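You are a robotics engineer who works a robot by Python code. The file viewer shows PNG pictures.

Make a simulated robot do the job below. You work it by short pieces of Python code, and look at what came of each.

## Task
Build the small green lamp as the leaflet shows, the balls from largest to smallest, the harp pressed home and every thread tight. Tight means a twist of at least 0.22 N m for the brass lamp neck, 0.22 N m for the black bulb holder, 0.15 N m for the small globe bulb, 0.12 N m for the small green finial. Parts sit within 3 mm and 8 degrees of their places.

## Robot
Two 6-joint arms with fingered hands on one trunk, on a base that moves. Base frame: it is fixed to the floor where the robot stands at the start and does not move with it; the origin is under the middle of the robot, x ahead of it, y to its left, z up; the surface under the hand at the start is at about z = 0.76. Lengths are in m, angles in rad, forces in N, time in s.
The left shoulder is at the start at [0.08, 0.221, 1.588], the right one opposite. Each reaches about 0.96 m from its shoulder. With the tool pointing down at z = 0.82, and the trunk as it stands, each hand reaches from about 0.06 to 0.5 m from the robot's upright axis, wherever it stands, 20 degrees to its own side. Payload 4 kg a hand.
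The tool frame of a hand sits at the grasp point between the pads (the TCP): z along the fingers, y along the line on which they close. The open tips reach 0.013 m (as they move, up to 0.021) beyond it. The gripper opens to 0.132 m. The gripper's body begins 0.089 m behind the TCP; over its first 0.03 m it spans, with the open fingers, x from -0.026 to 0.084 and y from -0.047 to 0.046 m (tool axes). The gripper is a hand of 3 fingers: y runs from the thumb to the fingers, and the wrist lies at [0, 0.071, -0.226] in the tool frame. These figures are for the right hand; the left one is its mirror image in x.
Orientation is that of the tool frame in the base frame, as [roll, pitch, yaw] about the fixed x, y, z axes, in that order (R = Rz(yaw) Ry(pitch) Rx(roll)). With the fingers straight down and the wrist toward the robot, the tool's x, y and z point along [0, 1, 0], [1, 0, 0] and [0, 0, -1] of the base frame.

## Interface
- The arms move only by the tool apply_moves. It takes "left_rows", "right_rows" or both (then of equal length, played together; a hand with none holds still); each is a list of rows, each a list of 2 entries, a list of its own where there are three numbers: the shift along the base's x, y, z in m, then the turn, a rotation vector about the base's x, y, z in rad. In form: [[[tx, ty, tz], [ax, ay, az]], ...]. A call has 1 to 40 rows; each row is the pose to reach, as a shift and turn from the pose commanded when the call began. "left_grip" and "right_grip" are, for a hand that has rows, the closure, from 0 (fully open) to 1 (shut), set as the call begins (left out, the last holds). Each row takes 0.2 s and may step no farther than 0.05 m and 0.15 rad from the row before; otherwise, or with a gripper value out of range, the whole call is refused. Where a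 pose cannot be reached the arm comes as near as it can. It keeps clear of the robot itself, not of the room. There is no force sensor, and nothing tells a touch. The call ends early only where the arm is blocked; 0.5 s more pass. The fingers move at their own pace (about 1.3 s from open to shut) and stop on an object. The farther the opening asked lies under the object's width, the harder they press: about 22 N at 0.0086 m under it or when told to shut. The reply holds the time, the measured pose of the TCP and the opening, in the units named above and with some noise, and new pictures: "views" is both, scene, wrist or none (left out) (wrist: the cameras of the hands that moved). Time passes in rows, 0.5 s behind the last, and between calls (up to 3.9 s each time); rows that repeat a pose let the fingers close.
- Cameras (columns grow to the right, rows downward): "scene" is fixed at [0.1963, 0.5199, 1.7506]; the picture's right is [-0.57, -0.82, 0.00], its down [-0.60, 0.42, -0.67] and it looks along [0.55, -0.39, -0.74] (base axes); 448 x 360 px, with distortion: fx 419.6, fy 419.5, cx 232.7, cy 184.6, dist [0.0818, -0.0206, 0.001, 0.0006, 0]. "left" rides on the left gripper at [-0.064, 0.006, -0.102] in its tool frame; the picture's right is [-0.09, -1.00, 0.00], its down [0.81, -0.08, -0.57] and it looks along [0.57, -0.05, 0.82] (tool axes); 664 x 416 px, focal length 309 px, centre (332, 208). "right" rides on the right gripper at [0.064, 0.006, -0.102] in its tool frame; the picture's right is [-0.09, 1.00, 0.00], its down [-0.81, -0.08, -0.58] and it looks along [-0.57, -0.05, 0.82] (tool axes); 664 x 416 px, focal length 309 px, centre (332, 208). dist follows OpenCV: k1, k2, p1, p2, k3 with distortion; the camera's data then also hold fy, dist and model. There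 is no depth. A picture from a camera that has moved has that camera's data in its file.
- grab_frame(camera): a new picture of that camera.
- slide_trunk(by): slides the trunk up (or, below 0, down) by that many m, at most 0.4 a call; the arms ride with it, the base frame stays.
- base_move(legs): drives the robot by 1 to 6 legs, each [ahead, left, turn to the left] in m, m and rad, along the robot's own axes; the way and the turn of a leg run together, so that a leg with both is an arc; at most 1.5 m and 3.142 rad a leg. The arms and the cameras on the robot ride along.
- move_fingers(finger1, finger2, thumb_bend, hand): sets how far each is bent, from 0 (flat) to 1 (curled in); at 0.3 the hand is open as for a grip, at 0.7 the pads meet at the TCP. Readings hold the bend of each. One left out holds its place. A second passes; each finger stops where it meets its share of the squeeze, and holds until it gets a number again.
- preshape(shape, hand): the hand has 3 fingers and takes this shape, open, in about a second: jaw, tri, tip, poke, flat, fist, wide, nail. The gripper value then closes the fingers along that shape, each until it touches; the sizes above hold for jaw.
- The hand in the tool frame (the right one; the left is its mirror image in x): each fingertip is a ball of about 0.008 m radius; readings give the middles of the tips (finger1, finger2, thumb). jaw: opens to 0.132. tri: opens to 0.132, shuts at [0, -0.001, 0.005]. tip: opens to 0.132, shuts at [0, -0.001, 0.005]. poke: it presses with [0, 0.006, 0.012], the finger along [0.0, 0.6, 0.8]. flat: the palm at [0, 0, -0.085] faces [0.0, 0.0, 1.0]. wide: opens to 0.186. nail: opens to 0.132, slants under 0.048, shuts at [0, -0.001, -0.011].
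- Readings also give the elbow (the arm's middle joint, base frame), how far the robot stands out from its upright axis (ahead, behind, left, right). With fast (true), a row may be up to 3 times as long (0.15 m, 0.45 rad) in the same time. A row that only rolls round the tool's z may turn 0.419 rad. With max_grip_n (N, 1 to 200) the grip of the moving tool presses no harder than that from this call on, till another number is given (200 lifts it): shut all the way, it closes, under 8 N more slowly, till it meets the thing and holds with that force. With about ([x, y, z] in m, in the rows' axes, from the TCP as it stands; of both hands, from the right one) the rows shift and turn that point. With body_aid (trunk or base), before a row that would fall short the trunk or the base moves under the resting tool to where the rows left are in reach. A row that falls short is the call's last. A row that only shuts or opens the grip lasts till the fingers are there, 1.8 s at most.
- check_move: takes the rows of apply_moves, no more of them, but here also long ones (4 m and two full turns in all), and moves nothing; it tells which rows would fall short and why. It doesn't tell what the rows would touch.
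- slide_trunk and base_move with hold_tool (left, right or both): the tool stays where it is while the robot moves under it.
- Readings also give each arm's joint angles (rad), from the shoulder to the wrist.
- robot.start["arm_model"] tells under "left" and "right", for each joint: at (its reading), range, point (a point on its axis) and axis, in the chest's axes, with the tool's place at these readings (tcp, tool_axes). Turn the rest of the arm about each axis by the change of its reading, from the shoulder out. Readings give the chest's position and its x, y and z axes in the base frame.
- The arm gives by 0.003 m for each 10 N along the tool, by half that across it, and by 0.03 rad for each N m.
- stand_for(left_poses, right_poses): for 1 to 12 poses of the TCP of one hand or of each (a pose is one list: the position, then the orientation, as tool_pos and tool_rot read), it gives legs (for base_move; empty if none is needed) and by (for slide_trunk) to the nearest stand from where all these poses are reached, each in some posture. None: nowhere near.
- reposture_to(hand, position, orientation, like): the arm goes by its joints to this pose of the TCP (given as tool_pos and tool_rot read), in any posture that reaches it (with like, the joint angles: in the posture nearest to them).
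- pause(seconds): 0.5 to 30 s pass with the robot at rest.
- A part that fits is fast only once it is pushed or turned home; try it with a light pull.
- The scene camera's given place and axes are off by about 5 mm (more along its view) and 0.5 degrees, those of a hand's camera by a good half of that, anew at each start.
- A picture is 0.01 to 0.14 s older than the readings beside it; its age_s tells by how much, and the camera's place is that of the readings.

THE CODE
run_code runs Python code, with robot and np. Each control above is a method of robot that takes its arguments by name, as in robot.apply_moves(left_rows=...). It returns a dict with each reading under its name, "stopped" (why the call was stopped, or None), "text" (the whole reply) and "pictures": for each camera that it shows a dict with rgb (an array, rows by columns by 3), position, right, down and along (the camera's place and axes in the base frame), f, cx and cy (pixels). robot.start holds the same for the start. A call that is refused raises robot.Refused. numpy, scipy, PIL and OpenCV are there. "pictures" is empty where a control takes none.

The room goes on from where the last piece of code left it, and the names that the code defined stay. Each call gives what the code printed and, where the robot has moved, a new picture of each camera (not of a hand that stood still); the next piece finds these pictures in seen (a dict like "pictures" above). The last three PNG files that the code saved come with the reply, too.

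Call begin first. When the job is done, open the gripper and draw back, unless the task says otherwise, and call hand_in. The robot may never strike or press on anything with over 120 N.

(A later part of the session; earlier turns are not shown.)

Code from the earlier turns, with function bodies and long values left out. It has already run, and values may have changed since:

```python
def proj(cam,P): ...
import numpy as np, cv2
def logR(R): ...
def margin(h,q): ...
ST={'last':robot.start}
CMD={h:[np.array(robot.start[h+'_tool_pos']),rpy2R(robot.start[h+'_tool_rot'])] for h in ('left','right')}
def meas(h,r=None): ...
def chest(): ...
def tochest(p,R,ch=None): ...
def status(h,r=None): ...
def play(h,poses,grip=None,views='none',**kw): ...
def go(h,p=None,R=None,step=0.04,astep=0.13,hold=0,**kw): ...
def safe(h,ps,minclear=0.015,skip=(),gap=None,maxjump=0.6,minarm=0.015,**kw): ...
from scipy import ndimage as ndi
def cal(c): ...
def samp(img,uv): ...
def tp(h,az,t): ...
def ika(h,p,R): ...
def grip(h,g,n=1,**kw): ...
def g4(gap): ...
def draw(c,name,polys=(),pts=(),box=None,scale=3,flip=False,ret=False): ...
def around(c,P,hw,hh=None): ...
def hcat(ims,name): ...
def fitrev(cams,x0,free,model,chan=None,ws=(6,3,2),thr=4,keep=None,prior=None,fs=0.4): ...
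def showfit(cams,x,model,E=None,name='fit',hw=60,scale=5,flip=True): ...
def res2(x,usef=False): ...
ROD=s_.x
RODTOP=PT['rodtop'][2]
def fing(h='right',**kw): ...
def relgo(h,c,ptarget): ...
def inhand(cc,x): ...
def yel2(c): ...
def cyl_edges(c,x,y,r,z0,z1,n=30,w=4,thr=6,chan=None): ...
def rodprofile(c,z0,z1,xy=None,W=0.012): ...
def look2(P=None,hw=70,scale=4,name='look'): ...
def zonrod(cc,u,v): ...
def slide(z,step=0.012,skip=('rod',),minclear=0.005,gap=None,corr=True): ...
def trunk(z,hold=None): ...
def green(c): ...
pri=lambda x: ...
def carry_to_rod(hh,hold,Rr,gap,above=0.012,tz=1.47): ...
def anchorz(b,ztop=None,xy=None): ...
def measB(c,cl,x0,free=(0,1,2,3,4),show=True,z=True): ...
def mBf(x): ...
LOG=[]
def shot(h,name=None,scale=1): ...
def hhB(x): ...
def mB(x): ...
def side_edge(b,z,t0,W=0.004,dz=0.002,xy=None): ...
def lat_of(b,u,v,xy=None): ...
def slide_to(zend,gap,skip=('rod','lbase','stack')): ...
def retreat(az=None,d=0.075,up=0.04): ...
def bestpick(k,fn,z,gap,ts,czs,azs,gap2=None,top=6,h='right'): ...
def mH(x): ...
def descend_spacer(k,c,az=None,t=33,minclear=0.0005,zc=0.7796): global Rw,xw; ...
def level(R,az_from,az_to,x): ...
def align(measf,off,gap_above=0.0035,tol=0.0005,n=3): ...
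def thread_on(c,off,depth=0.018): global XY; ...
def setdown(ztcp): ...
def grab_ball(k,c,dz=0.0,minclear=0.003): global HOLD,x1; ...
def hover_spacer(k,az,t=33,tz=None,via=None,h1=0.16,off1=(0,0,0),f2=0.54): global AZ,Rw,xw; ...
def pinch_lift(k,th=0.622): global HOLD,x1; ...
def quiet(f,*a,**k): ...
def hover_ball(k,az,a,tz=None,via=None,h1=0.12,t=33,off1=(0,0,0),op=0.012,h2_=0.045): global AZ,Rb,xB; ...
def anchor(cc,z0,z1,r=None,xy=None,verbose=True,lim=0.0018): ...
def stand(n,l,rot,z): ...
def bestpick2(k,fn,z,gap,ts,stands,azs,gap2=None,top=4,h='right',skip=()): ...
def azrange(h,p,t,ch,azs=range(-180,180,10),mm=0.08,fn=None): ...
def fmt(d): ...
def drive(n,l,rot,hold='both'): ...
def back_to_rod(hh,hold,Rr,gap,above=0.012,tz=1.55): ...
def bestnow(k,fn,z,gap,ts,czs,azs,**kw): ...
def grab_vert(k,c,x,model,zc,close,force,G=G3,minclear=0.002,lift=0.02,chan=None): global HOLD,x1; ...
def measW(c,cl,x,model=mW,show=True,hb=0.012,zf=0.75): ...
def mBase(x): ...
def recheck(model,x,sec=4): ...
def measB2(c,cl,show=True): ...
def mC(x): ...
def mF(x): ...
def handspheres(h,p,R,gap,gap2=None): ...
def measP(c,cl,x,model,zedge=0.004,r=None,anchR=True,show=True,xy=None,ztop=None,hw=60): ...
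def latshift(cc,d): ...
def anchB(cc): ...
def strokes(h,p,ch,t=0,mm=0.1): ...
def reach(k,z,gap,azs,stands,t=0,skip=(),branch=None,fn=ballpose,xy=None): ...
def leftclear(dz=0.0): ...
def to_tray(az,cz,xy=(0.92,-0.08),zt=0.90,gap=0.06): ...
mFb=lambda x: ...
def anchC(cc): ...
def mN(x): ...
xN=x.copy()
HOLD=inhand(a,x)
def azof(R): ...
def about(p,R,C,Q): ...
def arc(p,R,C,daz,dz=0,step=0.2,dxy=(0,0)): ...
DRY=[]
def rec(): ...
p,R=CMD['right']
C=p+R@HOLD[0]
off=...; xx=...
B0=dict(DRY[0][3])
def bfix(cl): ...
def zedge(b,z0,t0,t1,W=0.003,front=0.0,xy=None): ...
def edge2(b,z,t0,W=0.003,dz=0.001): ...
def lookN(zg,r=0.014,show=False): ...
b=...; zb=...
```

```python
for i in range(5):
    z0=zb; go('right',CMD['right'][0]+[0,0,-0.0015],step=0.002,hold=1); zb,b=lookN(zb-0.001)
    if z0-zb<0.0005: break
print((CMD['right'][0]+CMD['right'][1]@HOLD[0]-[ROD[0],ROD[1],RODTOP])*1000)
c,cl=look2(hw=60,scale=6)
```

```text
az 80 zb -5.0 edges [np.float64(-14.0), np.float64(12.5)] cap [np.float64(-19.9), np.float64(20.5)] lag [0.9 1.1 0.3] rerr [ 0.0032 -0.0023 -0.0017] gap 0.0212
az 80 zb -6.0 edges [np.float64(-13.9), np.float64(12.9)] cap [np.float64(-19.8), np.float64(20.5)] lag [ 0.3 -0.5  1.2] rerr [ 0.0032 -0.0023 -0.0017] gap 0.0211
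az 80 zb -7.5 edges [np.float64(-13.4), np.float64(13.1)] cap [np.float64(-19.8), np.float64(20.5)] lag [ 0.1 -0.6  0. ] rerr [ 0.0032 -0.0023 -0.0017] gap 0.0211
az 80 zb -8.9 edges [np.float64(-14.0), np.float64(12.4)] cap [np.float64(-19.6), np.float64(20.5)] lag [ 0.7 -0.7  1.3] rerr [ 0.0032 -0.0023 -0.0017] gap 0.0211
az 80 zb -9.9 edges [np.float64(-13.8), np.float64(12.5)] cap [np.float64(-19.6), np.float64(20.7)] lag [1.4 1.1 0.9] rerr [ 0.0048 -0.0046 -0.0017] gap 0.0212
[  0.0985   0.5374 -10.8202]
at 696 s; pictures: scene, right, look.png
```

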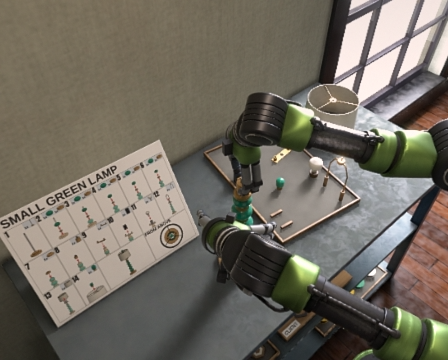

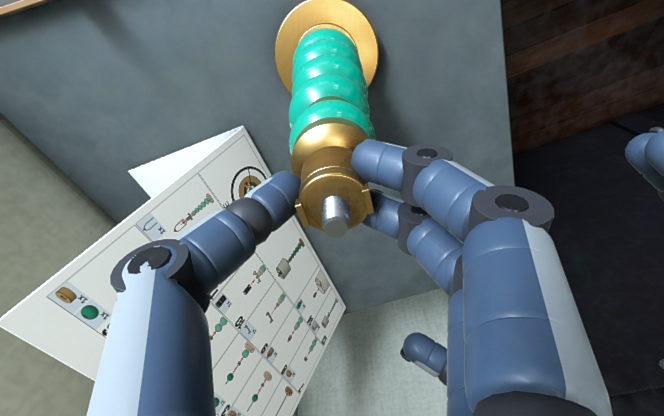

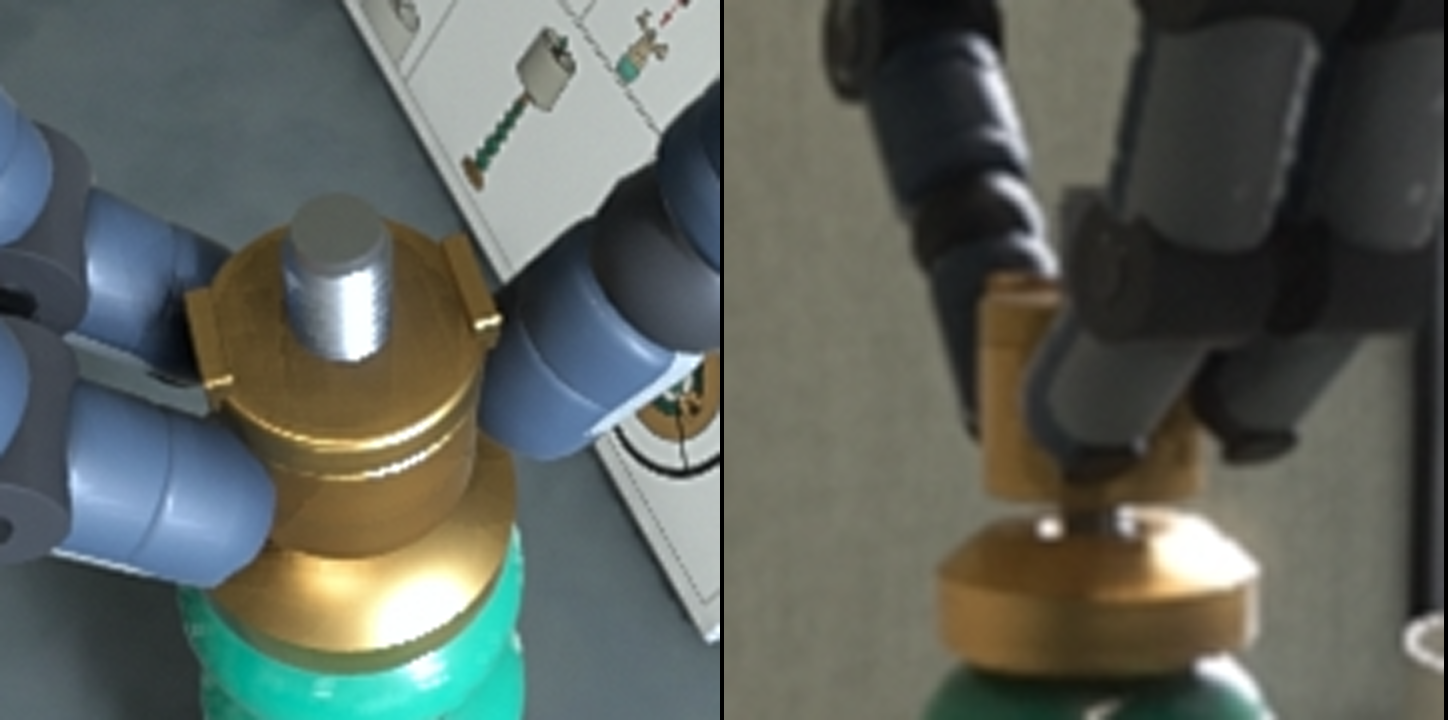

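```python
z0=zb; go('right',CMD['right'][0]+[0,0,-0.0015],step=0.002,hold=1); zb,b=lookN(zb)
if z0-zb<0.0007:
    p,R=CMD['right']; C=p+R@HOLD[0]
    for i in range(2):
        p,R=CMD['right']; safe('right',arc(p,R,C,-22,step=0.10),gap=0.025,minclear=0.001,skip=('rod','cap')); zb,b=lookN(zb)
c,cl=look2(hw=60,scale=6)
```

```text
az 80 zb -9.9 edges [np.float64(-14.0), np.float64(12.3)] cap [np.float64(-19.8), np.float64(20.3)] lag [1.4 1.1 2.1] rerr [ 0.0048 -0.0046 -0.0017] gap 0.0214
chk right n=4 ikerr 0.0000 margin 0.38 jump 0.09 clear 0.013 ('thnailtip', 'stack4', 3) arms 0.071 ('f2j2', 'other-thtip', 3) qend [-0.76  0.61  1.15 -0.67 -1.63 -1.78]
az 58 zb -7.7 edges [np.float64(-13.7), np.float64(11.8)] cap [np.float64(-19.7), np.float64(20.5)] lag [1.1 1.  1.9] rerr [ 0.001  -0.0014  0.0013] gap 0.0215
chk right n=4 ikerr 0.0000 margin 0.19 jump 0.09 clear 0.013 ('thnailtip', 'stack4', 1) arms 0.066 ('f2j2', 'other-thnailtip', 3) qend [-0.76  0.7   0.99 -0.68 -1.82 -1.44]
az 36 zb -9.8 edges [np.float64(-13.9), np.float64(14.1)] cap [np.float64(-19.6), np.float64(20.7)] lag [0.3 0.1 1.9] rerr [ 0.0002 -0.0031  0.0003] gap 0.0215
at 699 s; pictures: scene, right, look.png
```

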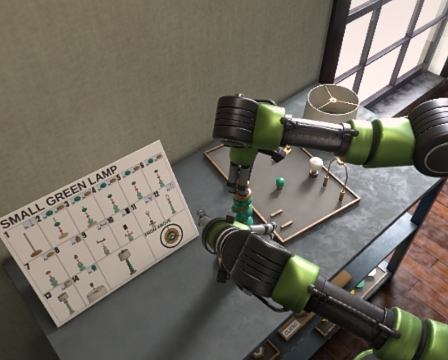

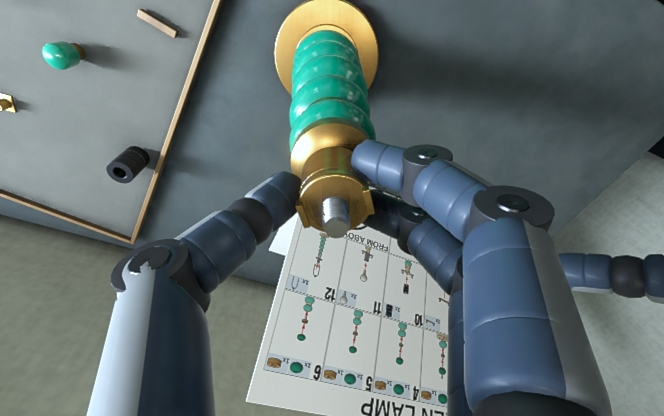

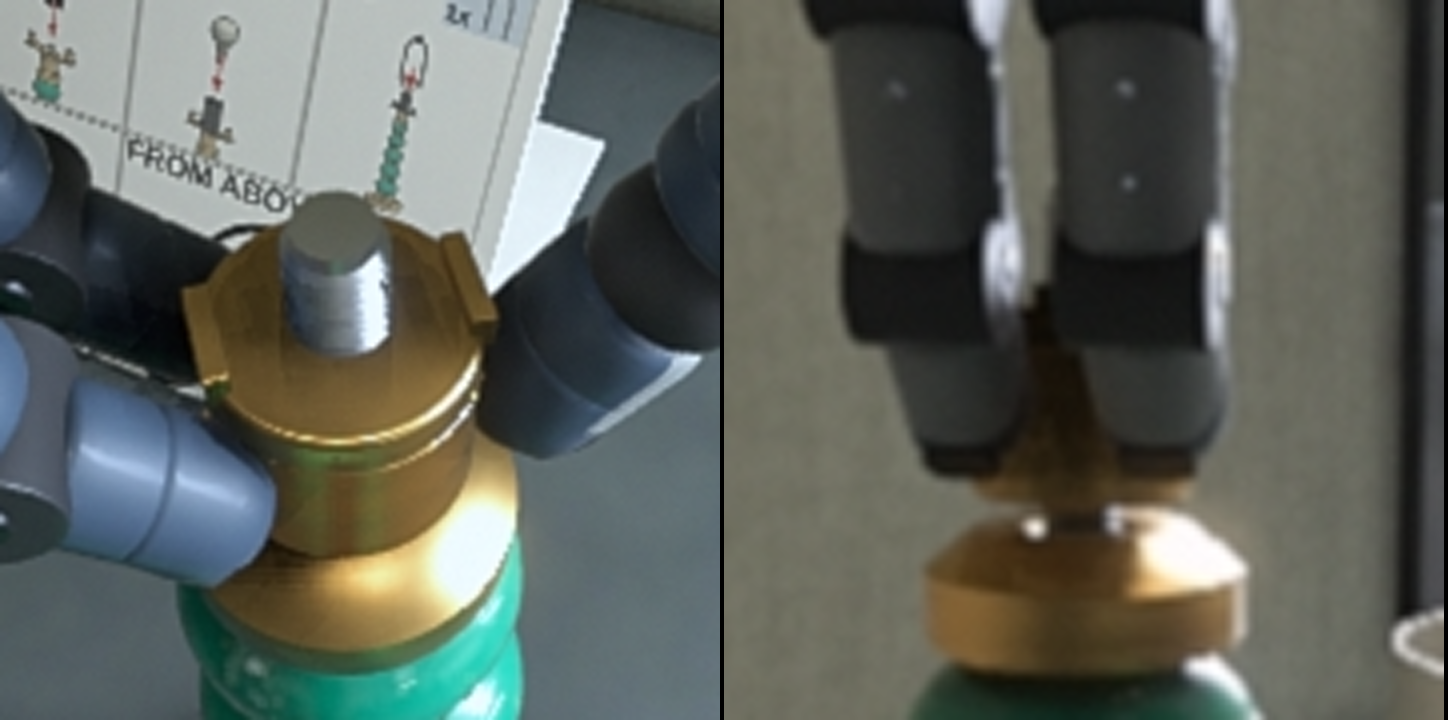

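```python
AXC=np.array([ROD[0]-0.0001,ROD[1]+0.0006]); GS=np.array([0.0004,0.0008,0])
def spose(az,z,G=None):
    R=tp('right',np.radians(az),0); return np.array([AXC[0],AXC[1],z])-R@(GS if G is None else G), R
def sarc(a0,a1,z0,z1,step=0.14,G=None):
    n=max(1,int(np.ceil(abs(np.radians(a1-a0))/step))); return [spose(a0+(a1-a0)*i/n,z0+(z1-z0)*i/n,G) for i in range(1,n+1)]
def lugangle(c,zb,guess=None,W=90):
    cc=cal(c); im=ndi.gaussian_filter(cc['rgb'].astype(float),(0.6,0.6,0)); best=[]
    # centre from the body fit
    x=xN.copy(); x[:3]=[ROD[0],ROD[1],zb]; x[3:5]=0; x,e,_=fitrev([cc],x,[0,1],mN,None,ws=(5,3,2))
    for ang in (np.arange(0,180,1.0) if guess is None else np.arange(guess-W,guess+W,0.5)):
        u=np.array([np.cos(np.radians(ang)),np.sin(np.radians(ang)),0]); n=np.array([-u[1],u[0],0]); sc=0
        for sg in (1,-1):
            for d in (0.0122,0.0142):
                P=np.array([x[:3]+[0,0,0.0262]+n*sg*d+u*t for t in np.linspace(-0.0052,0.0052,11)])
                a_=proj(cc,P+n*0.0004); b_=proj(cc,P-n*0.0004)
                sc+=np.sqrt(np.linalg.norm([np.median(samp(im[...,k],a_)-samp(im[...,k],b_)) for k in range(3)]))
        best.append((sc,ang))
    sc,ang=max(best); return ang,x,cc
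def showlug(cc,x,ang,ret=True):
    u=np.array([np.cos(np.radians(ang)),np.sin(np.radians(ang)),0]); n=np.array([-u[1],u[0],0]); T=x[:3]+[0,0,0.0262]
    polys=[np.array([T+n*sg*d+u*t for d,t in [(0.0122,-.006),(0.0122,.006),(0.0142,.006),(0.0142,-.006),(0.0122,-.006)]]) for sg in (1,-1)]
    return draw(cc,None,polys=polys,box=around(cc,T,60),scale=4,flip=True,ret=True)
IMS=[]
def stroke(zb,force=12,a0=120,a1=34,og=0.038,cg=0.008,dz=-0.0008,hz=0.018):
    grip('right',g4(og),n=1); z=zb+hz
    safe('right',sarc(azof(CMD['right'][1]),a0,CMD['right'][0][2],z,step=0.145),gap=og,minclear=0.001,skip=('rod','cap'))
    zb,b=lookN(zb); c=shot('right'); ang,x,cc=lugangle(c,zb); print('   slot angle',ang); IMS.append(showlug(cc,x,ang))
    grip('right',g4(cg),n=1,max_grip_n=force)
    play('right',sarc(a0,a1,z,z+dz)); status('right')
    return zb
zb=RODTOP-0.0099
for i in range(3): zb=stroke(zb)
hcat(IMS[-3:],'lugs')
```

```text
chk right n=11 ikerr 0.0000 margin 0.16 jump 0.15 clear 0.015 ('thnailtip', 'stack4', 0) arms 0.064 ('f2j2', 'other-thtip', 0) qend [-0.69  0.45  1.41 -0.2  -1.2  -2.85]
az 120 zb -12.4 edges [np.float64(-13.9), np.float64(12.3)] cap [np.float64(-19.7), np.float64(20.5)] lag [ 0.  -0.1  0.2] rerr [ 0.0032 -0.0035  0.0012] gap 0.039
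   slot angle 160.0
right t 706.8 pos [0.6979 0.1448 1.0656] err [-1.3 -0.8  0.2] rerr [-0.001  0.003  0.   ] gap 0.0225 q [-0.763, 0.707, 0.0, 0.988, -0.693, -1.855, -1.422] stop None
chk right n=11 ikerr 0.0000 margin 0.16 jump 0.15 clear 0.015 ('f1nailtip', 'stack4', 10) arms 0.065 ('f2j2', 'other-thtip', 0) qend [-0.68  0.45  1.41 -0.2  -1.19 -2.85]
az 120 zb -12.9 edges [np.float64(-13.8), np.float64(12.2)] cap [np.float64(-19.8), np.float64(20.5)] lag [ 0.7 -0.6  1.4] rerr [ 0.0037 -0.0043  0.0002] gap 0.0366
   slot angle 29.0
right t 714.7 pos [0.6987 0.1457 1.0629] err [-0.5  0.1  0. ] rerr [ 0.001 -0.006  0.001] gap 0.0218 q [-0.764, 0.7, 0.0, 0.993, -0.696, -1.847, -1.415] stop None
chk right n=11 ikerr 0.0000 margin 0.15 jump 0.15 clear 0.014 ('thnailtip', 'stack4', 0) arms 0.065 ('f2j2', 'other-thtip', 0) qend [-0.68  0.45  1.41 -0.19 -1.19 -2.85]
az 120 zb -12.8 edges [np.float64(-13.9), np.float64(12.5)] cap [np.float64(-19.7), np.float64(20.5)] lag [ 1.1 -0.   1.2] rerr [ 0.0027 -0.0026 -0.0018] gap 0.0385
   slot angle 17.0
right t 722.6 pos [0.6995 0.1451 1.0632] err [ 0.3 -0.5  0.8] rerr [ 0.002 -0.001  0.004] gap 0.0231 q [-0.763, 0.703, 0.0, 0.988, -0.693, -1.847, -1.419] stop None
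at 723 s; pictures: scene, lugs.png
```

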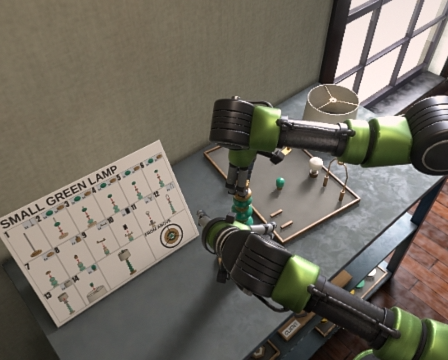

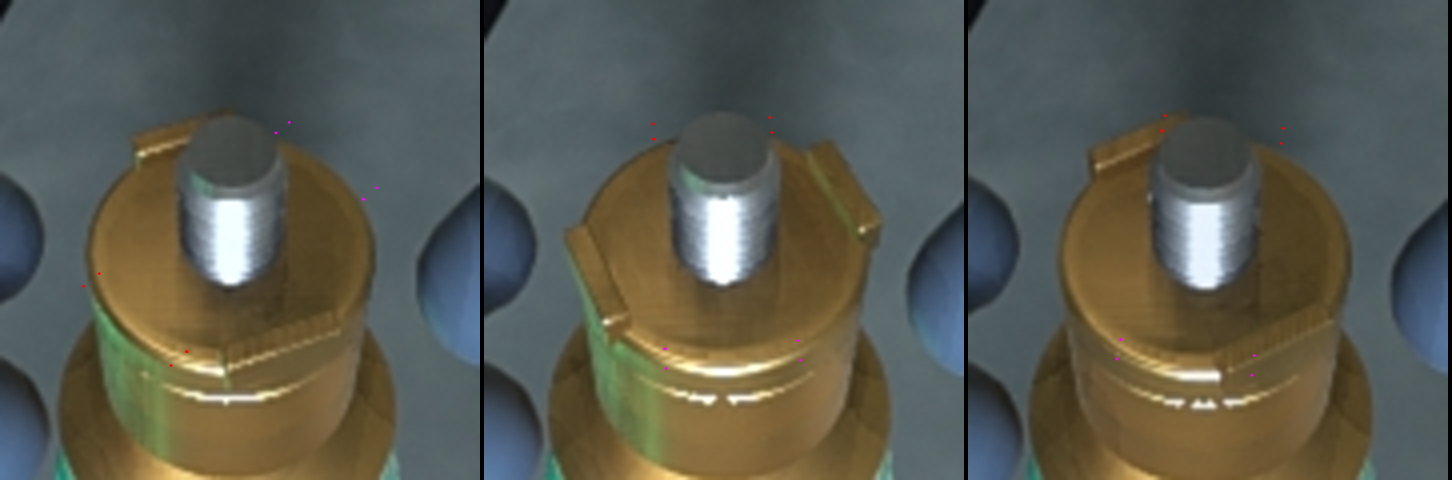

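```python
Ls=[l for l in LOG if l['hand']=='left'][-3:]
def studtop(b,zg,W=0.004): return zedge(b,zg,-0.002,0.002,W=W,front=0.0)
b0=bfix(DRY[0][3]); print('ref',(studtop(b0,RODTOP+0.060)-RODTOP)*1000)
for l in Ls: print((studtop(bfix(l),RODTOP+0.027)-RODTOP)*1000)
hcat([draw(bfix(l),None,box=around(B0,np.array([ROD[0],ROD[1],1.06]),45),scale=6,flip=True,ret=True) for l in Ls],'l')
```

```text
ref 60.79999999999952
28.099999999999348
27.79999999999938
27.399999999999423
at 723 s; pictures: l.png
```

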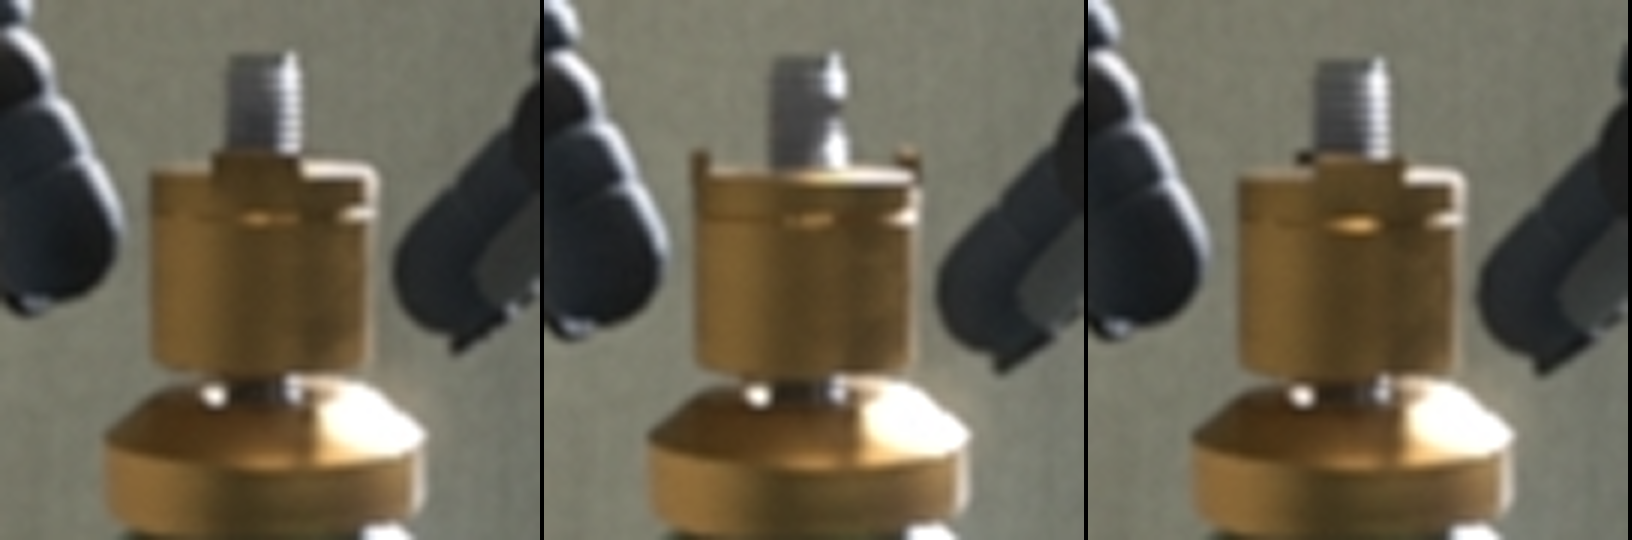

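```python
def lugangle(c,zb,guess=None,W=90,hl=0.0266):
    cc=cal(c); im=ndi.gaussian_filter(cc['rgb'].astype(float),(0.5,0.5,0)); best=[]
    x=xN.copy(); x[:3]=[ROD[0],ROD[1],zb]; x[3:5]=0; x,e,_=fitrev([cc],x,[0,1],mN,None,ws=(5,3,2))
    for ang in (np.arange(0,180,1.0) if guess is None else np.arange(guess-W,guess+W,0.5)):
        u=np.array([np.cos(np.radians(ang)),np.sin(np.radians(ang)),0]); n=np.array([-u[1],u[0],0]); sc=0
        for sg in (1,-1):
            ds=np.arange(0.0105,0.0156,0.00025); ts=np.linspace(-0.0055,0.0055,12)
            P=(x[:3]+[0,0,hl])[None,None]+n*sg*ds[:,None,None]+u*ts[None,:,None]; uv=proj(cc,P.reshape(-1,3))
            pf=np.stack([samp(im[...,k],uv).reshape(len(ds),-1) for k in range(3)],2); g=(pf[2:]-pf[:-2]).sum(2)
            sc+=np.sqrt(np.maximum(np.percentile(g,25,axis=1),np.percentile(-g,25,axis=1)).clip(0).max())
        best.append((sc,ang))
    sc,ang=max(best); return ang,x,cc
def showlug(cc,x,ang):
    u=np.array([np.cos(np.radians(ang)),np.sin(np.radians(ang)),0]); n=np.array([-u[1],u[0],0]); T=x[:3]+[0,0,0.0266]
    polys=[np.concatenate([np.linspace(T+n*sg*d-u*0.012,T+n*sg*d+u*0.012,25)]) for sg in (1,-1) for d in (0.0118,0.014)]
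    return draw(cc,None,polys=polys,box=around(cc,T,60),scale=4,flip=True,ret=True)
NZ=[]
def lookNeck(zb):
    cl=shot('left'); b=bfix(cl); zt=studtop(b,zb+0.0386,W=0.003); zb=zt-0.0386
    c=shot('right'); ang,x,cc=lugangle(c,zb); IMS.append(showlug(cc,x,ang)); NZ.append((zb,ang,b))
    cp=[round(side_edge(b,1.035,t,W=0.002,dz=0.002)*1000,1) for t in (-0.02,0.02)]
    print('  zb %.2f slot %.0f cap'%((zb-RODTOP)*1000,ang),cp); return zb
def openback(z,a0=120,og=0.038):
    grip('right',g4(og),n=1)
    quiet(safe,'right',sarc(azof(CMD['right'][1]),a0,CMD['right'][0][2],z,step=0.145),gap=og,minclear=0.001,skip=('rod','cap'))
def turn(a1,force,cg=0.008,dz=-0.0006,step=0.14):
    grip('right',g4(cg),n=1,max_grip_n=force); z=CMD['right'][0][2]
    play('right',sarc(azof(CMD['right'][1]),a1,z,z+dz,step=step)); status('right')
zb=RODTOP-0.0115
for i in range(5):
    openback(zb+0.018); z0=zb; zb=lookNeck(zb)
    if i and z0-zb<0.00015: print('stalled?'); break
    turn(34,7)
hcat(IMS[-4:],'lugs')
```

```text
zb -11.50 slot 151 cap [np.float64(-19.7), np.float64(20.6)]
right t 730.5 pos [0.6982 0.1446 1.0645] err [-1.  -1.   0.5] rerr [ 0.004 -0.002 -0.001] gap 0.0226 q [-0.764, 0.702, 0.0, 0.997, -0.695, -1.854, -1.419] stop None
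  zb -12.00 slot 68 cap [np.float64(-19.7), np.float64(20.8)]
right t 738.4 pos [0.6984 0.1455 1.0638] err [-0.8 -0.1 -0.2] rerr [-0.003 -0.002  0.001] gap 0.0233 q [-0.764, 0.705, 0.0, 0.984, -0.698, -1.85, -1.419] stop None
  zb -12.30 slot 163 cap [np.float64(-19.6), np.float64(20.6)]
right t 746.5 pos [0.6994 0.1447 1.0635] err [ 0.2 -0.9  0. ] rerr [-0.005  0.    -0.002] gap 0.0219 q [-0.764, 0.707, 0.0, 0.984, -0.698, -1.852, -1.419] stop None
  zb -12.60 slot 83 cap [np.float64(-19.6), np.float64(20.7)]
right t 754.3 pos [0.6986 0.1445 1.0628] err [-0.6 -1.1 -0.4] rerr [-0.002  0.002  0.002] gap 0.0219 q [-0.763, 0.705, 0.0, 0.986, -0.695, -1.848, -1.421] stop None
  zb -13.00 slot 178 cap [np.float64(-19.6), np.float64(20.6)]
right t 762.1 pos [0.6992 0.145  1.0629] err [ 0.  -0.6  0. ] rerr [0.    0.003 0.004] gap 0.0232 q [-0.764, 0.705, 0.0, 0.983, -0.695, -1.848, -1.421] stop None
at 762 s; pictures: scene, lugs.png
```

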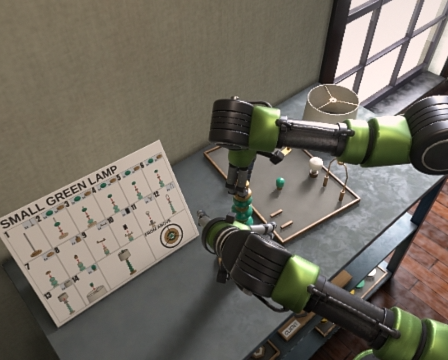

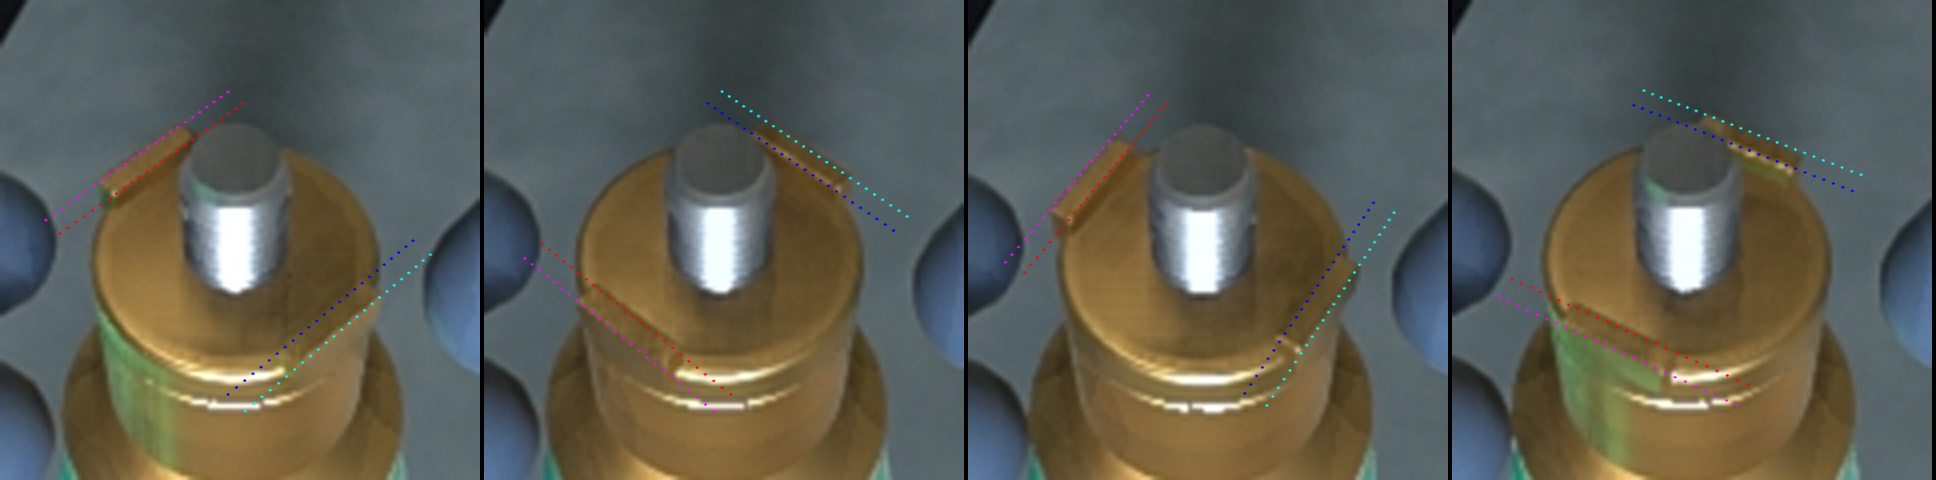

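```python
def qturn(zb,ang0,force,inc=21.5,a1=34,stoplag=5,cg=0.008):
    grip('right',g4(cg),n=1,max_grip_n=force); a0=azof(CMD['right'][1]); a=a0
    while a>a1+1:
        z=CMD['right'][0][2]; an=max(a-inc,a1); play('right',sarc(a,an,z,z-0.0001,step=0.13)); a=an
        c=shot('right'); ang,x,cc=lugangle(c,zb,guess=ang0-(a0-a)+5,W=16); pm,Rm=meas('right'); e=logR(Rm@CMD['right'][1].T)
        print('   az %.0f neck lag %.1f rerr'%(a,ang-(ang0-(a0-a))),np.round(e,4),'gap',ST['last']['right_finger_gap'])
        if ang-(ang0-(a0-a))>stoplag or e[2]>0.008: IMS.append(showlug(cc,x,ang)); return True,ang
    return False,ang
zb=RODTOP-0.0133
for i in range(4):
    openback(zb+0.018); zb=lookNeck(zb); hit,ang=qturn(zb,NZ[-1][1],7)
    if hit: break
cl=shot('left')
hcat([draw(b_,None,box=around(B0,np.array([ROD[0],ROD[1],1.02]),80),scale=4,flip=True,ret=True) for b_ in (NZ[0][2],NZ[-1][2],bfix(cl))],'l'); hcat(IMS[-3:],'lugs')
```

```text
zb -13.40 slot 90 cap [np.float64(-19.6), np.float64(20.7)]
   az 98 neck lag 3.0 rerr [0.0014 0.0038 0.0014] gap 0.0231
   az 77 neck lag 7.0 rerr [ 0.0033 -0.0034  0.0047] gap 0.0234
at 769 s; pictures: scene, right, l.png, lugs.png
```

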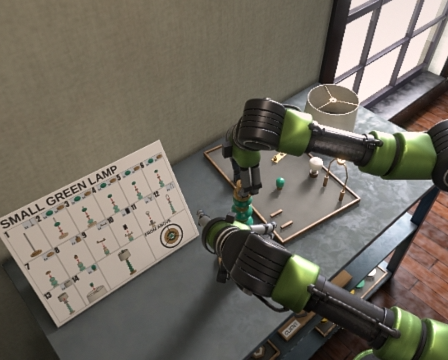

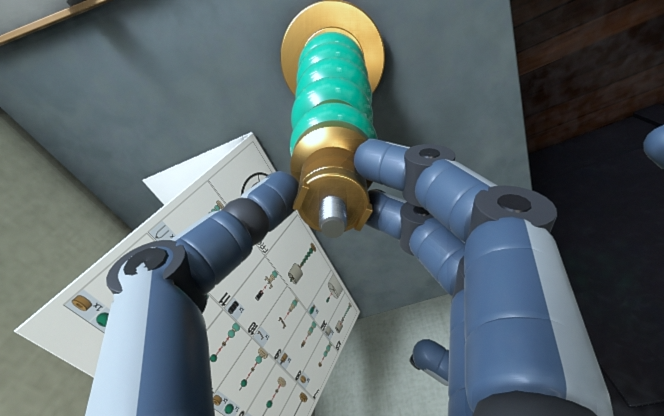

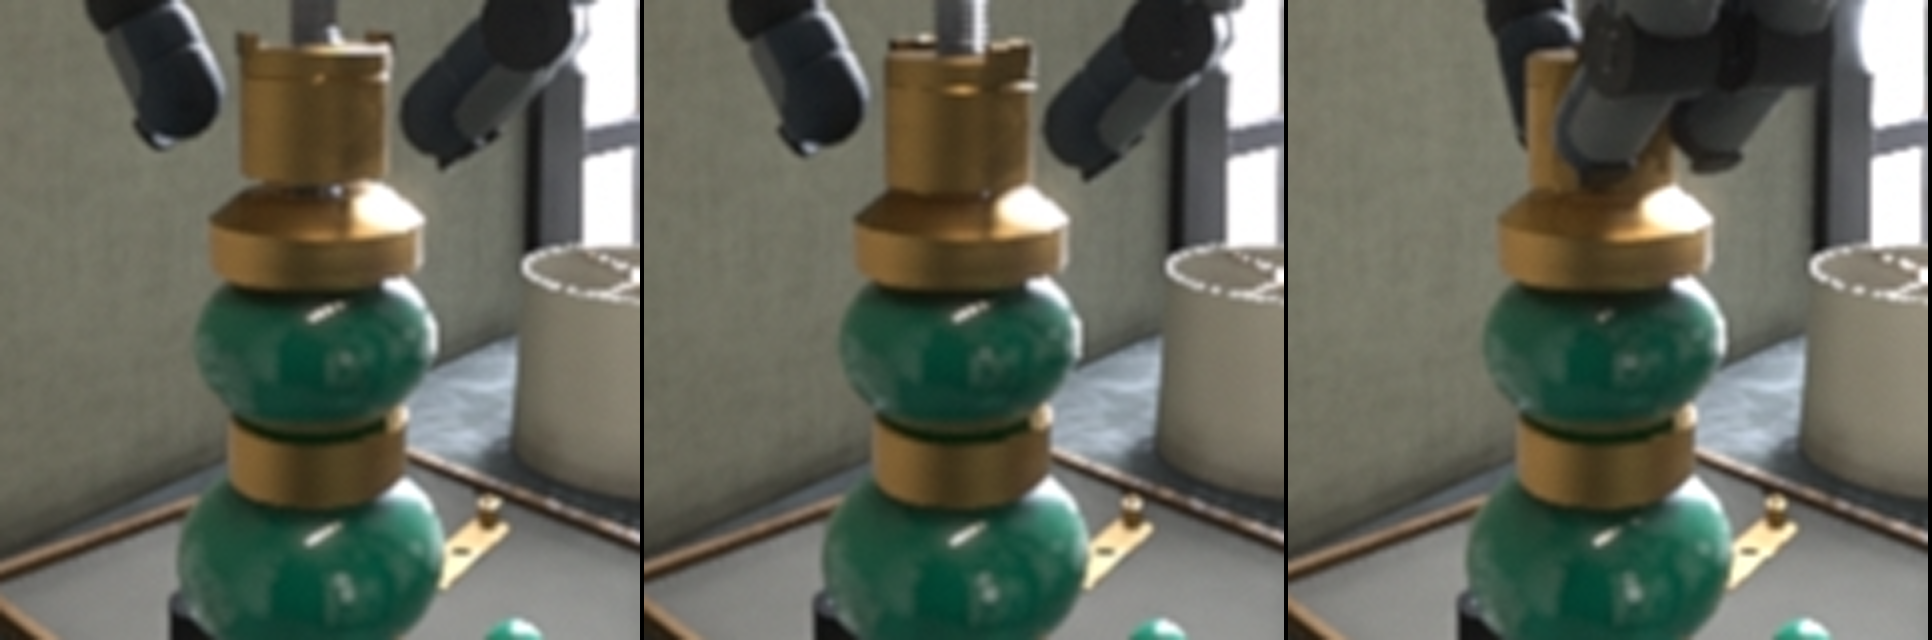

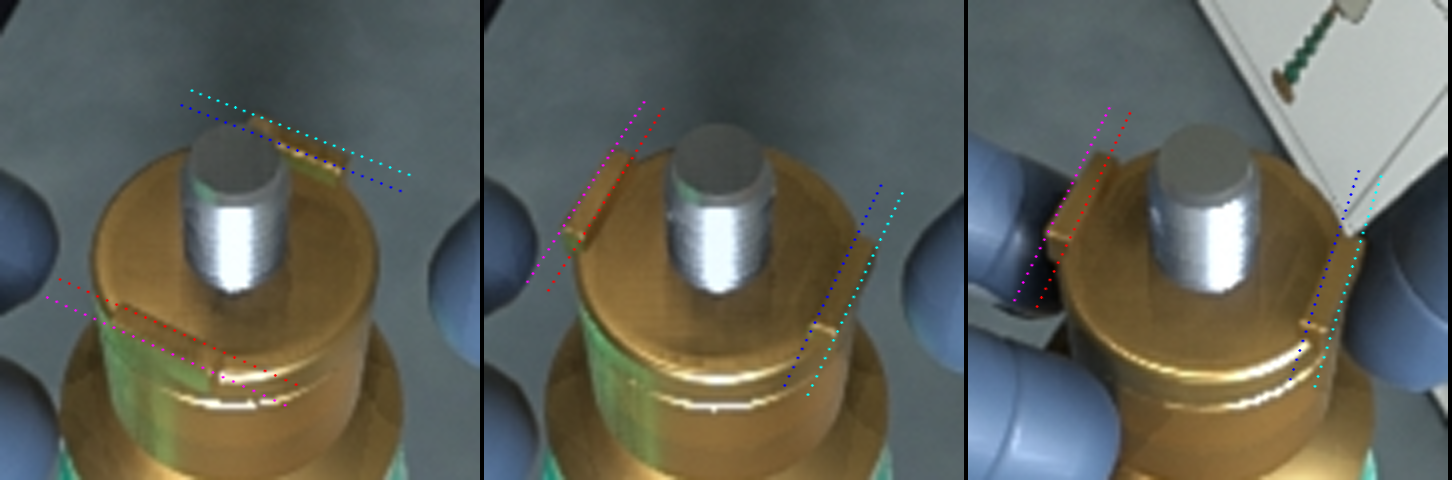

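```python
def tw(): pm,Rm=meas('right'); return logR(Rm@CMD['right'][1].T)
def nudge(da,zb,ang,n=1,dz=0.0):
    for i in range(n):
        a=azof(CMD['right'][1]); z=CMD['right'][0][2]; play('right',sarc(a,a-da,z,z+dz,step=0.05))
        c=shot('right'); ang,x,cc=lugangle(c,zb,guess=ang-da/2,W=da/2+5); e=tw()
        print('   az %.1f slot %.1f rerr'%(a-da,ang),np.round(e,4),'twist %.2f'%(e[2]/0.03),'gap',ST['last']['right_finger_gap'],'lag',np.round((meas('right')[0]-CMD['right'][0])*1000,1))
    IMS.append(showlug(cc,x,ang)); return ang
ang=nudge(6,zb,ang,4); hcat(IMS[-2:],'lugs')
```

```text
az 71.0 slot 49.5 rerr [0.0024 0.0009 0.0054] twist 0.18 gap 0.0229 lag [-0.6  0.1 -1.4]
   az 65.0 slot 42.5 rerr [-0.0016  0.0014  0.0051] twist 0.17 gap 0.0237 lag [-0.7  0.1 -1.5]
   az 59.0 slot 37.0 rerr [ 0.0004 -0.0033  0.0058] twist 0.19 gap 0.0238 lag [-0.6  0.2 -1.4]
   az 53.0 slot 32.5 rerr [-0.001  -0.0013  0.0056] twist 0.19 gap 0.0238 lag [-0.7  0.2 -1.5]
at 774 s; pictures: scene, right, lugs.png
```

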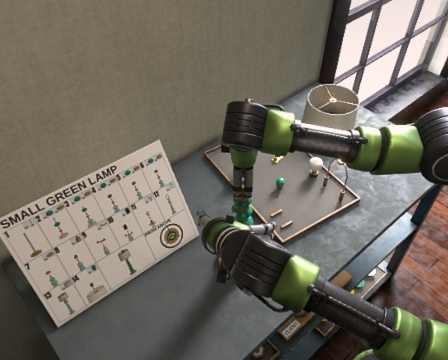

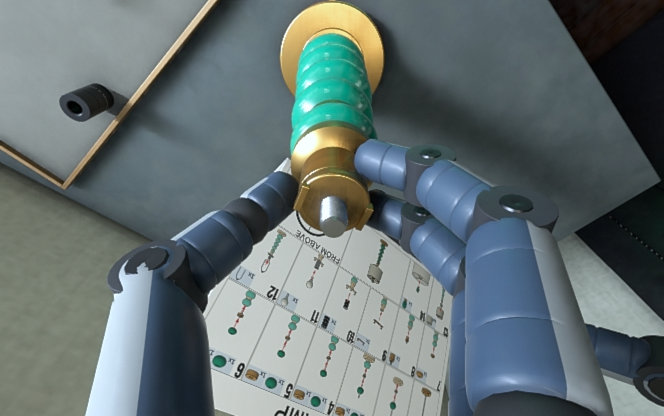

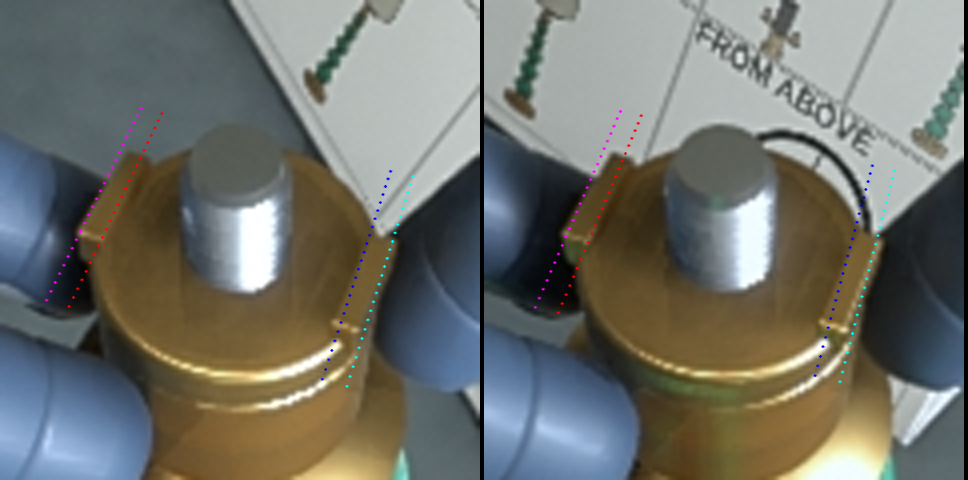

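```python
cl=shot('left'); bN=bfix(cl)
def unwrap(cam,z0,z1,r,a0=-180,a1=180,da=0.5,dz=0.00025):
    A=np.radians(np.arange(a0,a1,da)); Z=np.arange(z1,z0,-dz)
    P=np.stack(np.broadcast_arrays(ROD[0]+r*np.cos(A)[None],ROD[1]+r*np.sin(A)[None],Z[:,None]),-1).reshape(-1,3); uv=proj(cam,P); im=cam['rgb'].astype(float)
    return np.stack([samp(im[...,k],uv).reshape(len(Z),-1) for k in range(3)],2)
def enh(u,s=8,g=8): 
    u=u.mean(2); return np.clip(128+g*(ndi.gaussian_filter(u,0.8)-ndi.gaussian_filter(u,s)),0,255).astype(np.uint8)
from PIL import Image
rows=[]
for b_ in (NZ[0][2],NZ[-1][2],bN):
    box=around(B0,np.array([ROD[0],ROD[1],0.995]),85); u=b_['rgb'][box[1]:box[3],box[0]:box[2]][::-1,::-1].astype(float)
    rows.append(np.array(Image.fromarray(enh(u,4,10)).resize((640,640),Image.BICUBIC)))
Image.fromarray(np.hstack(rows)).save('enh.png')
# the foot, seen from the right camera, rectified
def topview(cam,z,r=0.065,n=400):
    g=np.linspace(-r,r,n); P=np.stack(np.broadcast_arrays(ROD[0]-g[:,None],ROD[1]-g[None],z),-1).reshape(-1,3); uv=proj(cam,P); im=cam['rgb'].astype(float)
    return np.stack([samp(im[...,k],uv).reshape(n,n) for k in range(3)],2)
Rs=[l for l in LOG if l['hand']=='right']
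pick=[l for l in Rs if abs(azof(l['cmd'][1])-54)<2.5][-2:]+[l for l in Rs if abs(azof(l['cmd'][1])-77)<2][-2:]
print([round(azof(l['cmd'][1])) for l in pick])
Image.fromarray(np.vstack([np.hstack([topview(cal(l),0.78).astype(np.uint8) for l in pick]),np.hstack([np.repeat(enh(topview(cal(l),0.78),10,6)[...,None],3,2) for l in pick])])).save('foot.png')
```

```text
Traceback (most recent call last):
  File "code176", line 11, in <module>
    box=around(B0,np.array([ROD[0],ROD[1],0.995]),85); u=b_['rgb'][box[1]:box[3],box[0]:box[2]][::-1,::-1].astype(float)
                                                         ~~~~~~~~~^^^^^^^^^^^^^^^^^^^^^^^^^^^^^
TypeError: slice indices must be integers or None or have an __index__ method
at 774 s; pictures: none, as the robot has not moved
```

```python
rows=[]
for b_ in (NZ[0][2],NZ[-1][2],bN):
    box=[int(v) for v in around(B0,np.array([ROD[0],ROD[1],0.995]),85)]; u=b_['rgb'][max(box[1],0):box[3],box[0]:box[2]][::-1,::-1].astype(float)
    rows.append(np.array(Image.fromarray(enh(u,4,10)).resize((640,640),Image.BICUBIC)))
Image.fromarray(np.hstack(rows)).save('enh.png')
def topview(cam,z,r=0.065,n=400):
    g=np.linspace(-r,r,n); P=np.stack(np.broadcast_arrays(ROD[0]-g[:,None],ROD[1]-g[None],z),-1).reshape(-1,3); uv=proj(cam,P); im=cam['rgb'].astype(float)
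    return np.stack([samp(im[...,k],uv).reshape(n,n) for k in range(3)],2)
Rs=[l for l in LOG if l['hand']=='right']
pick=[l for l in Rs if abs(azof(l['cmd'][1])-54)<2.5][-2:]+[l for l in Rs if abs(azof(l['cmd'][1])-77)<2][-2:]
print([round(azof(l['cmd'][1])) for l in pick])
Image.fromarray(np.vstack([np.hstack([topview(cal(l),0.78).astype(np.uint8) for l in pick]),np.hstack([np.repeat(enh(topview(cal(l),0.78),10,6)[...,None],3,2) for l in pick])])).save('foot.png')
```

```text
[54, 53, 76, 77]
at 774 s; pictures: enh.png, foot.png
```

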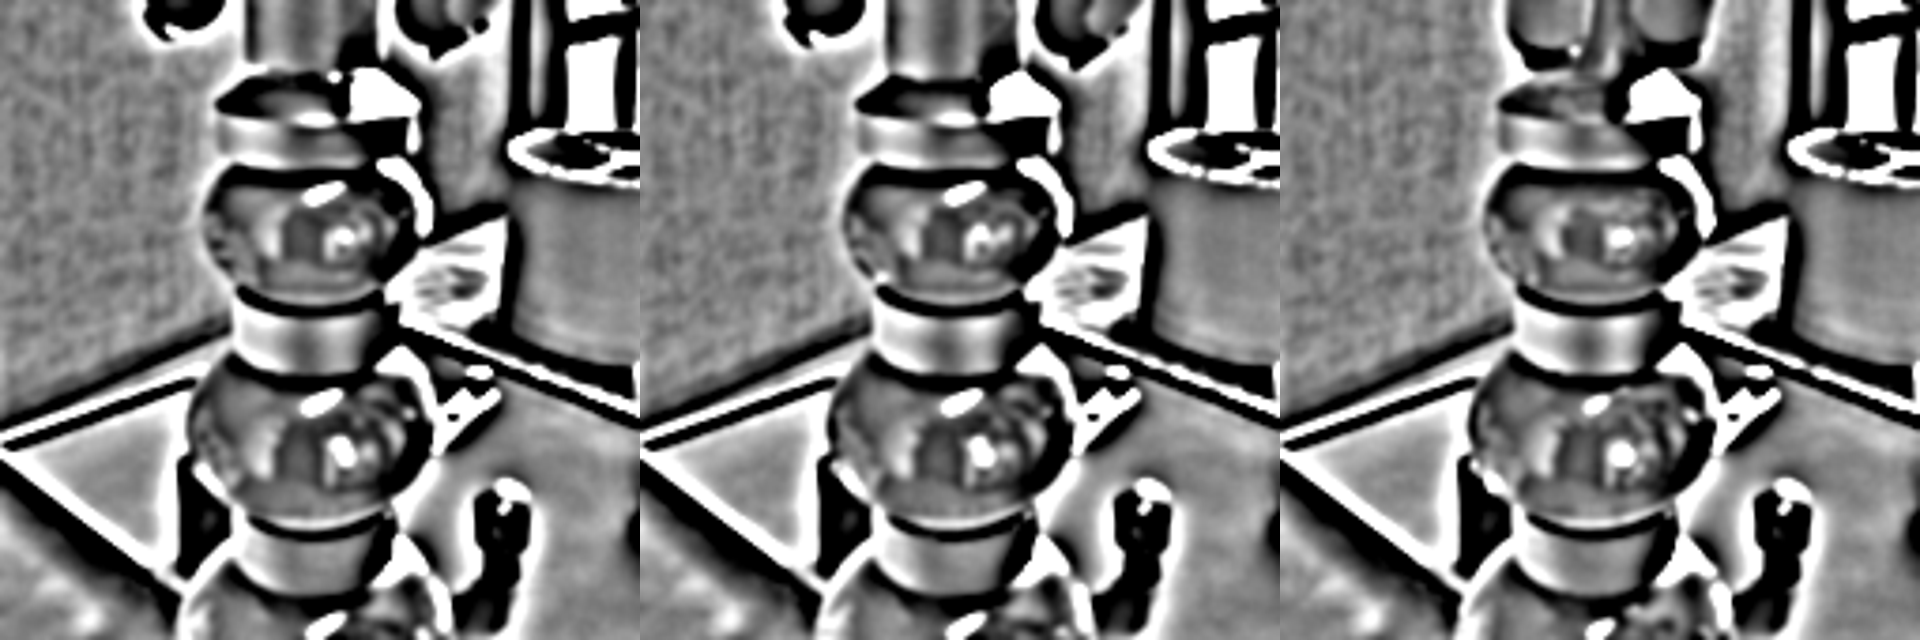

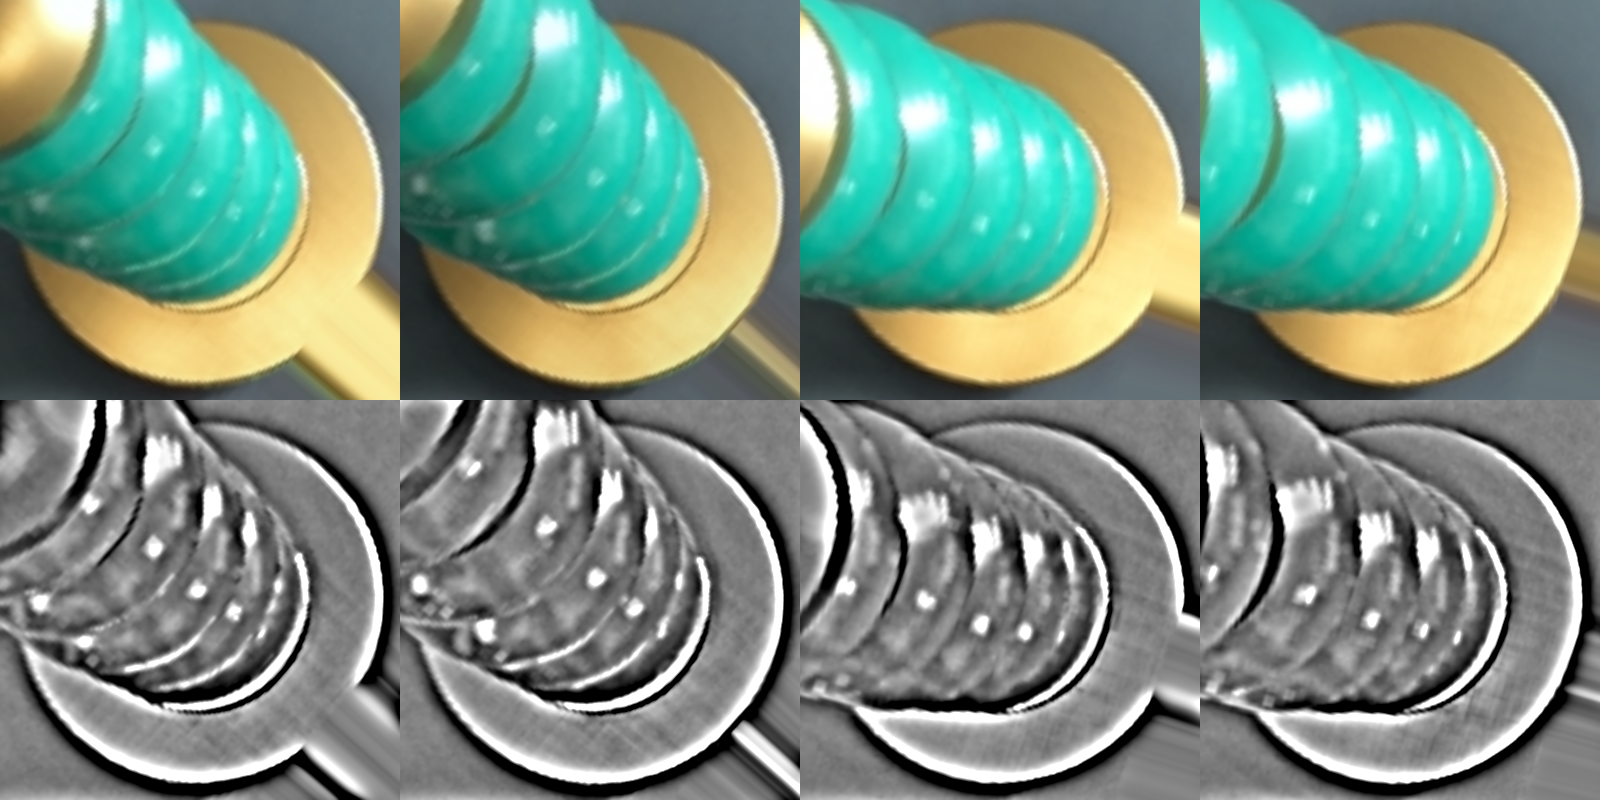

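```python
e0=tw(); grip('right',g4(0.038),n=2); print(e0,tw())
openback(zb+0.018,a0=112); zb=lookNeck(zb); SPIN=-25
# foot geometry from the earlier low left picture
lo=[l for l in LOG if l['hand']=='left' and l['cmd'][0][2]<0.95]; print(len(lo)); 
for cz in (1.40,1.45,1.50,1.55):
    ch=(chest()[0]*[1,1,0]+[0,0,cz],chest()[1]); out=[]
    for t in (25,35,45):
        for az in (-75,-60,-45,-30,-15,0,15):
            u=np.array([np.cos(np.radians(az)),np.sin(np.radians(az)),0]); p=np.array([ROD[0],ROD[1],0.792])-u*0.034; R=tp('left',np.radians(az),np.radians(t))
            for q in ika('left',*tochest(p,R,ch)):
                if q[4]<0 and q[5]<0 and margin('left',q)>0.2: out.append((t,az,round(float(margin('left',q)),2)))
    print(cz,out)
```

```text
[-0.001  -0.0013  0.0056] [-0.001  -0.0013  0.0036]
  zb -13.70 slot 26 cap [np.float64(-19.8), np.float64(20.3)]
0
1.4 [(25, -60, 0.34), (25, -45, 0.83), (25, -30, 0.85), (25, -15, 0.82), (25, 0, 0.58), (25, 15, 0.35), (35, -45, 0.75), (35, -30, 0.84), (35, -15, 0.85), (35, 0, 0.71), (35, 15, 0.44), (45, -45, 0.55), (45, -30, 0.87), (45, -15, 0.87), (45, 0, 0.84), (45, 15, 0.52)]
1.45 [(25, -60, 0.31), (25, -45, 0.88), (25, -30, 1.02), (25, -15, 0.93), (25, 0, 0.68), (25, 15, 0.46), (35, -45, 0.76), (35, -30, 0.99), (35, -15, 1.0), (35, 0, 0.81), (35, 15, 0.54), (45, -45, 0.43), (45, -30, 0.95), (45, -15, 0.95), (45, 0, 0.91), (45, 15, 0.6)]
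1.5 [(25, -60, 0.27), (25, -45, 0.96), (25, -30, 1.1), (25, -15, 1.04), (25, 0, 0.79), (25, 15, 0.57), (35, -45, 0.78), (35, -30, 1.04), (35, -15, 1.05), (35, 0, 0.9), (35, 15, 0.64), (45, -30, 1.01), (45, -15, 1.01), (45, 0, 0.99), (45, 15, 0.69)]
1.55 [(25, -45, 1.05), (25, -30, 1.08), (25, -15, 1.05), (25, 0, 0.9), (25, 15, 0.7), (35, -45, 0.86), (35, -30, 1.06), (35, -15, 1.05), (35, 0, 0.98), (35, 15, 0.76), (45, -30, 0.99), (45, -15, 0.99), (45, 0, 0.92), (45, 15, 0.75)]
at 777 s; pictures: scene, right
```

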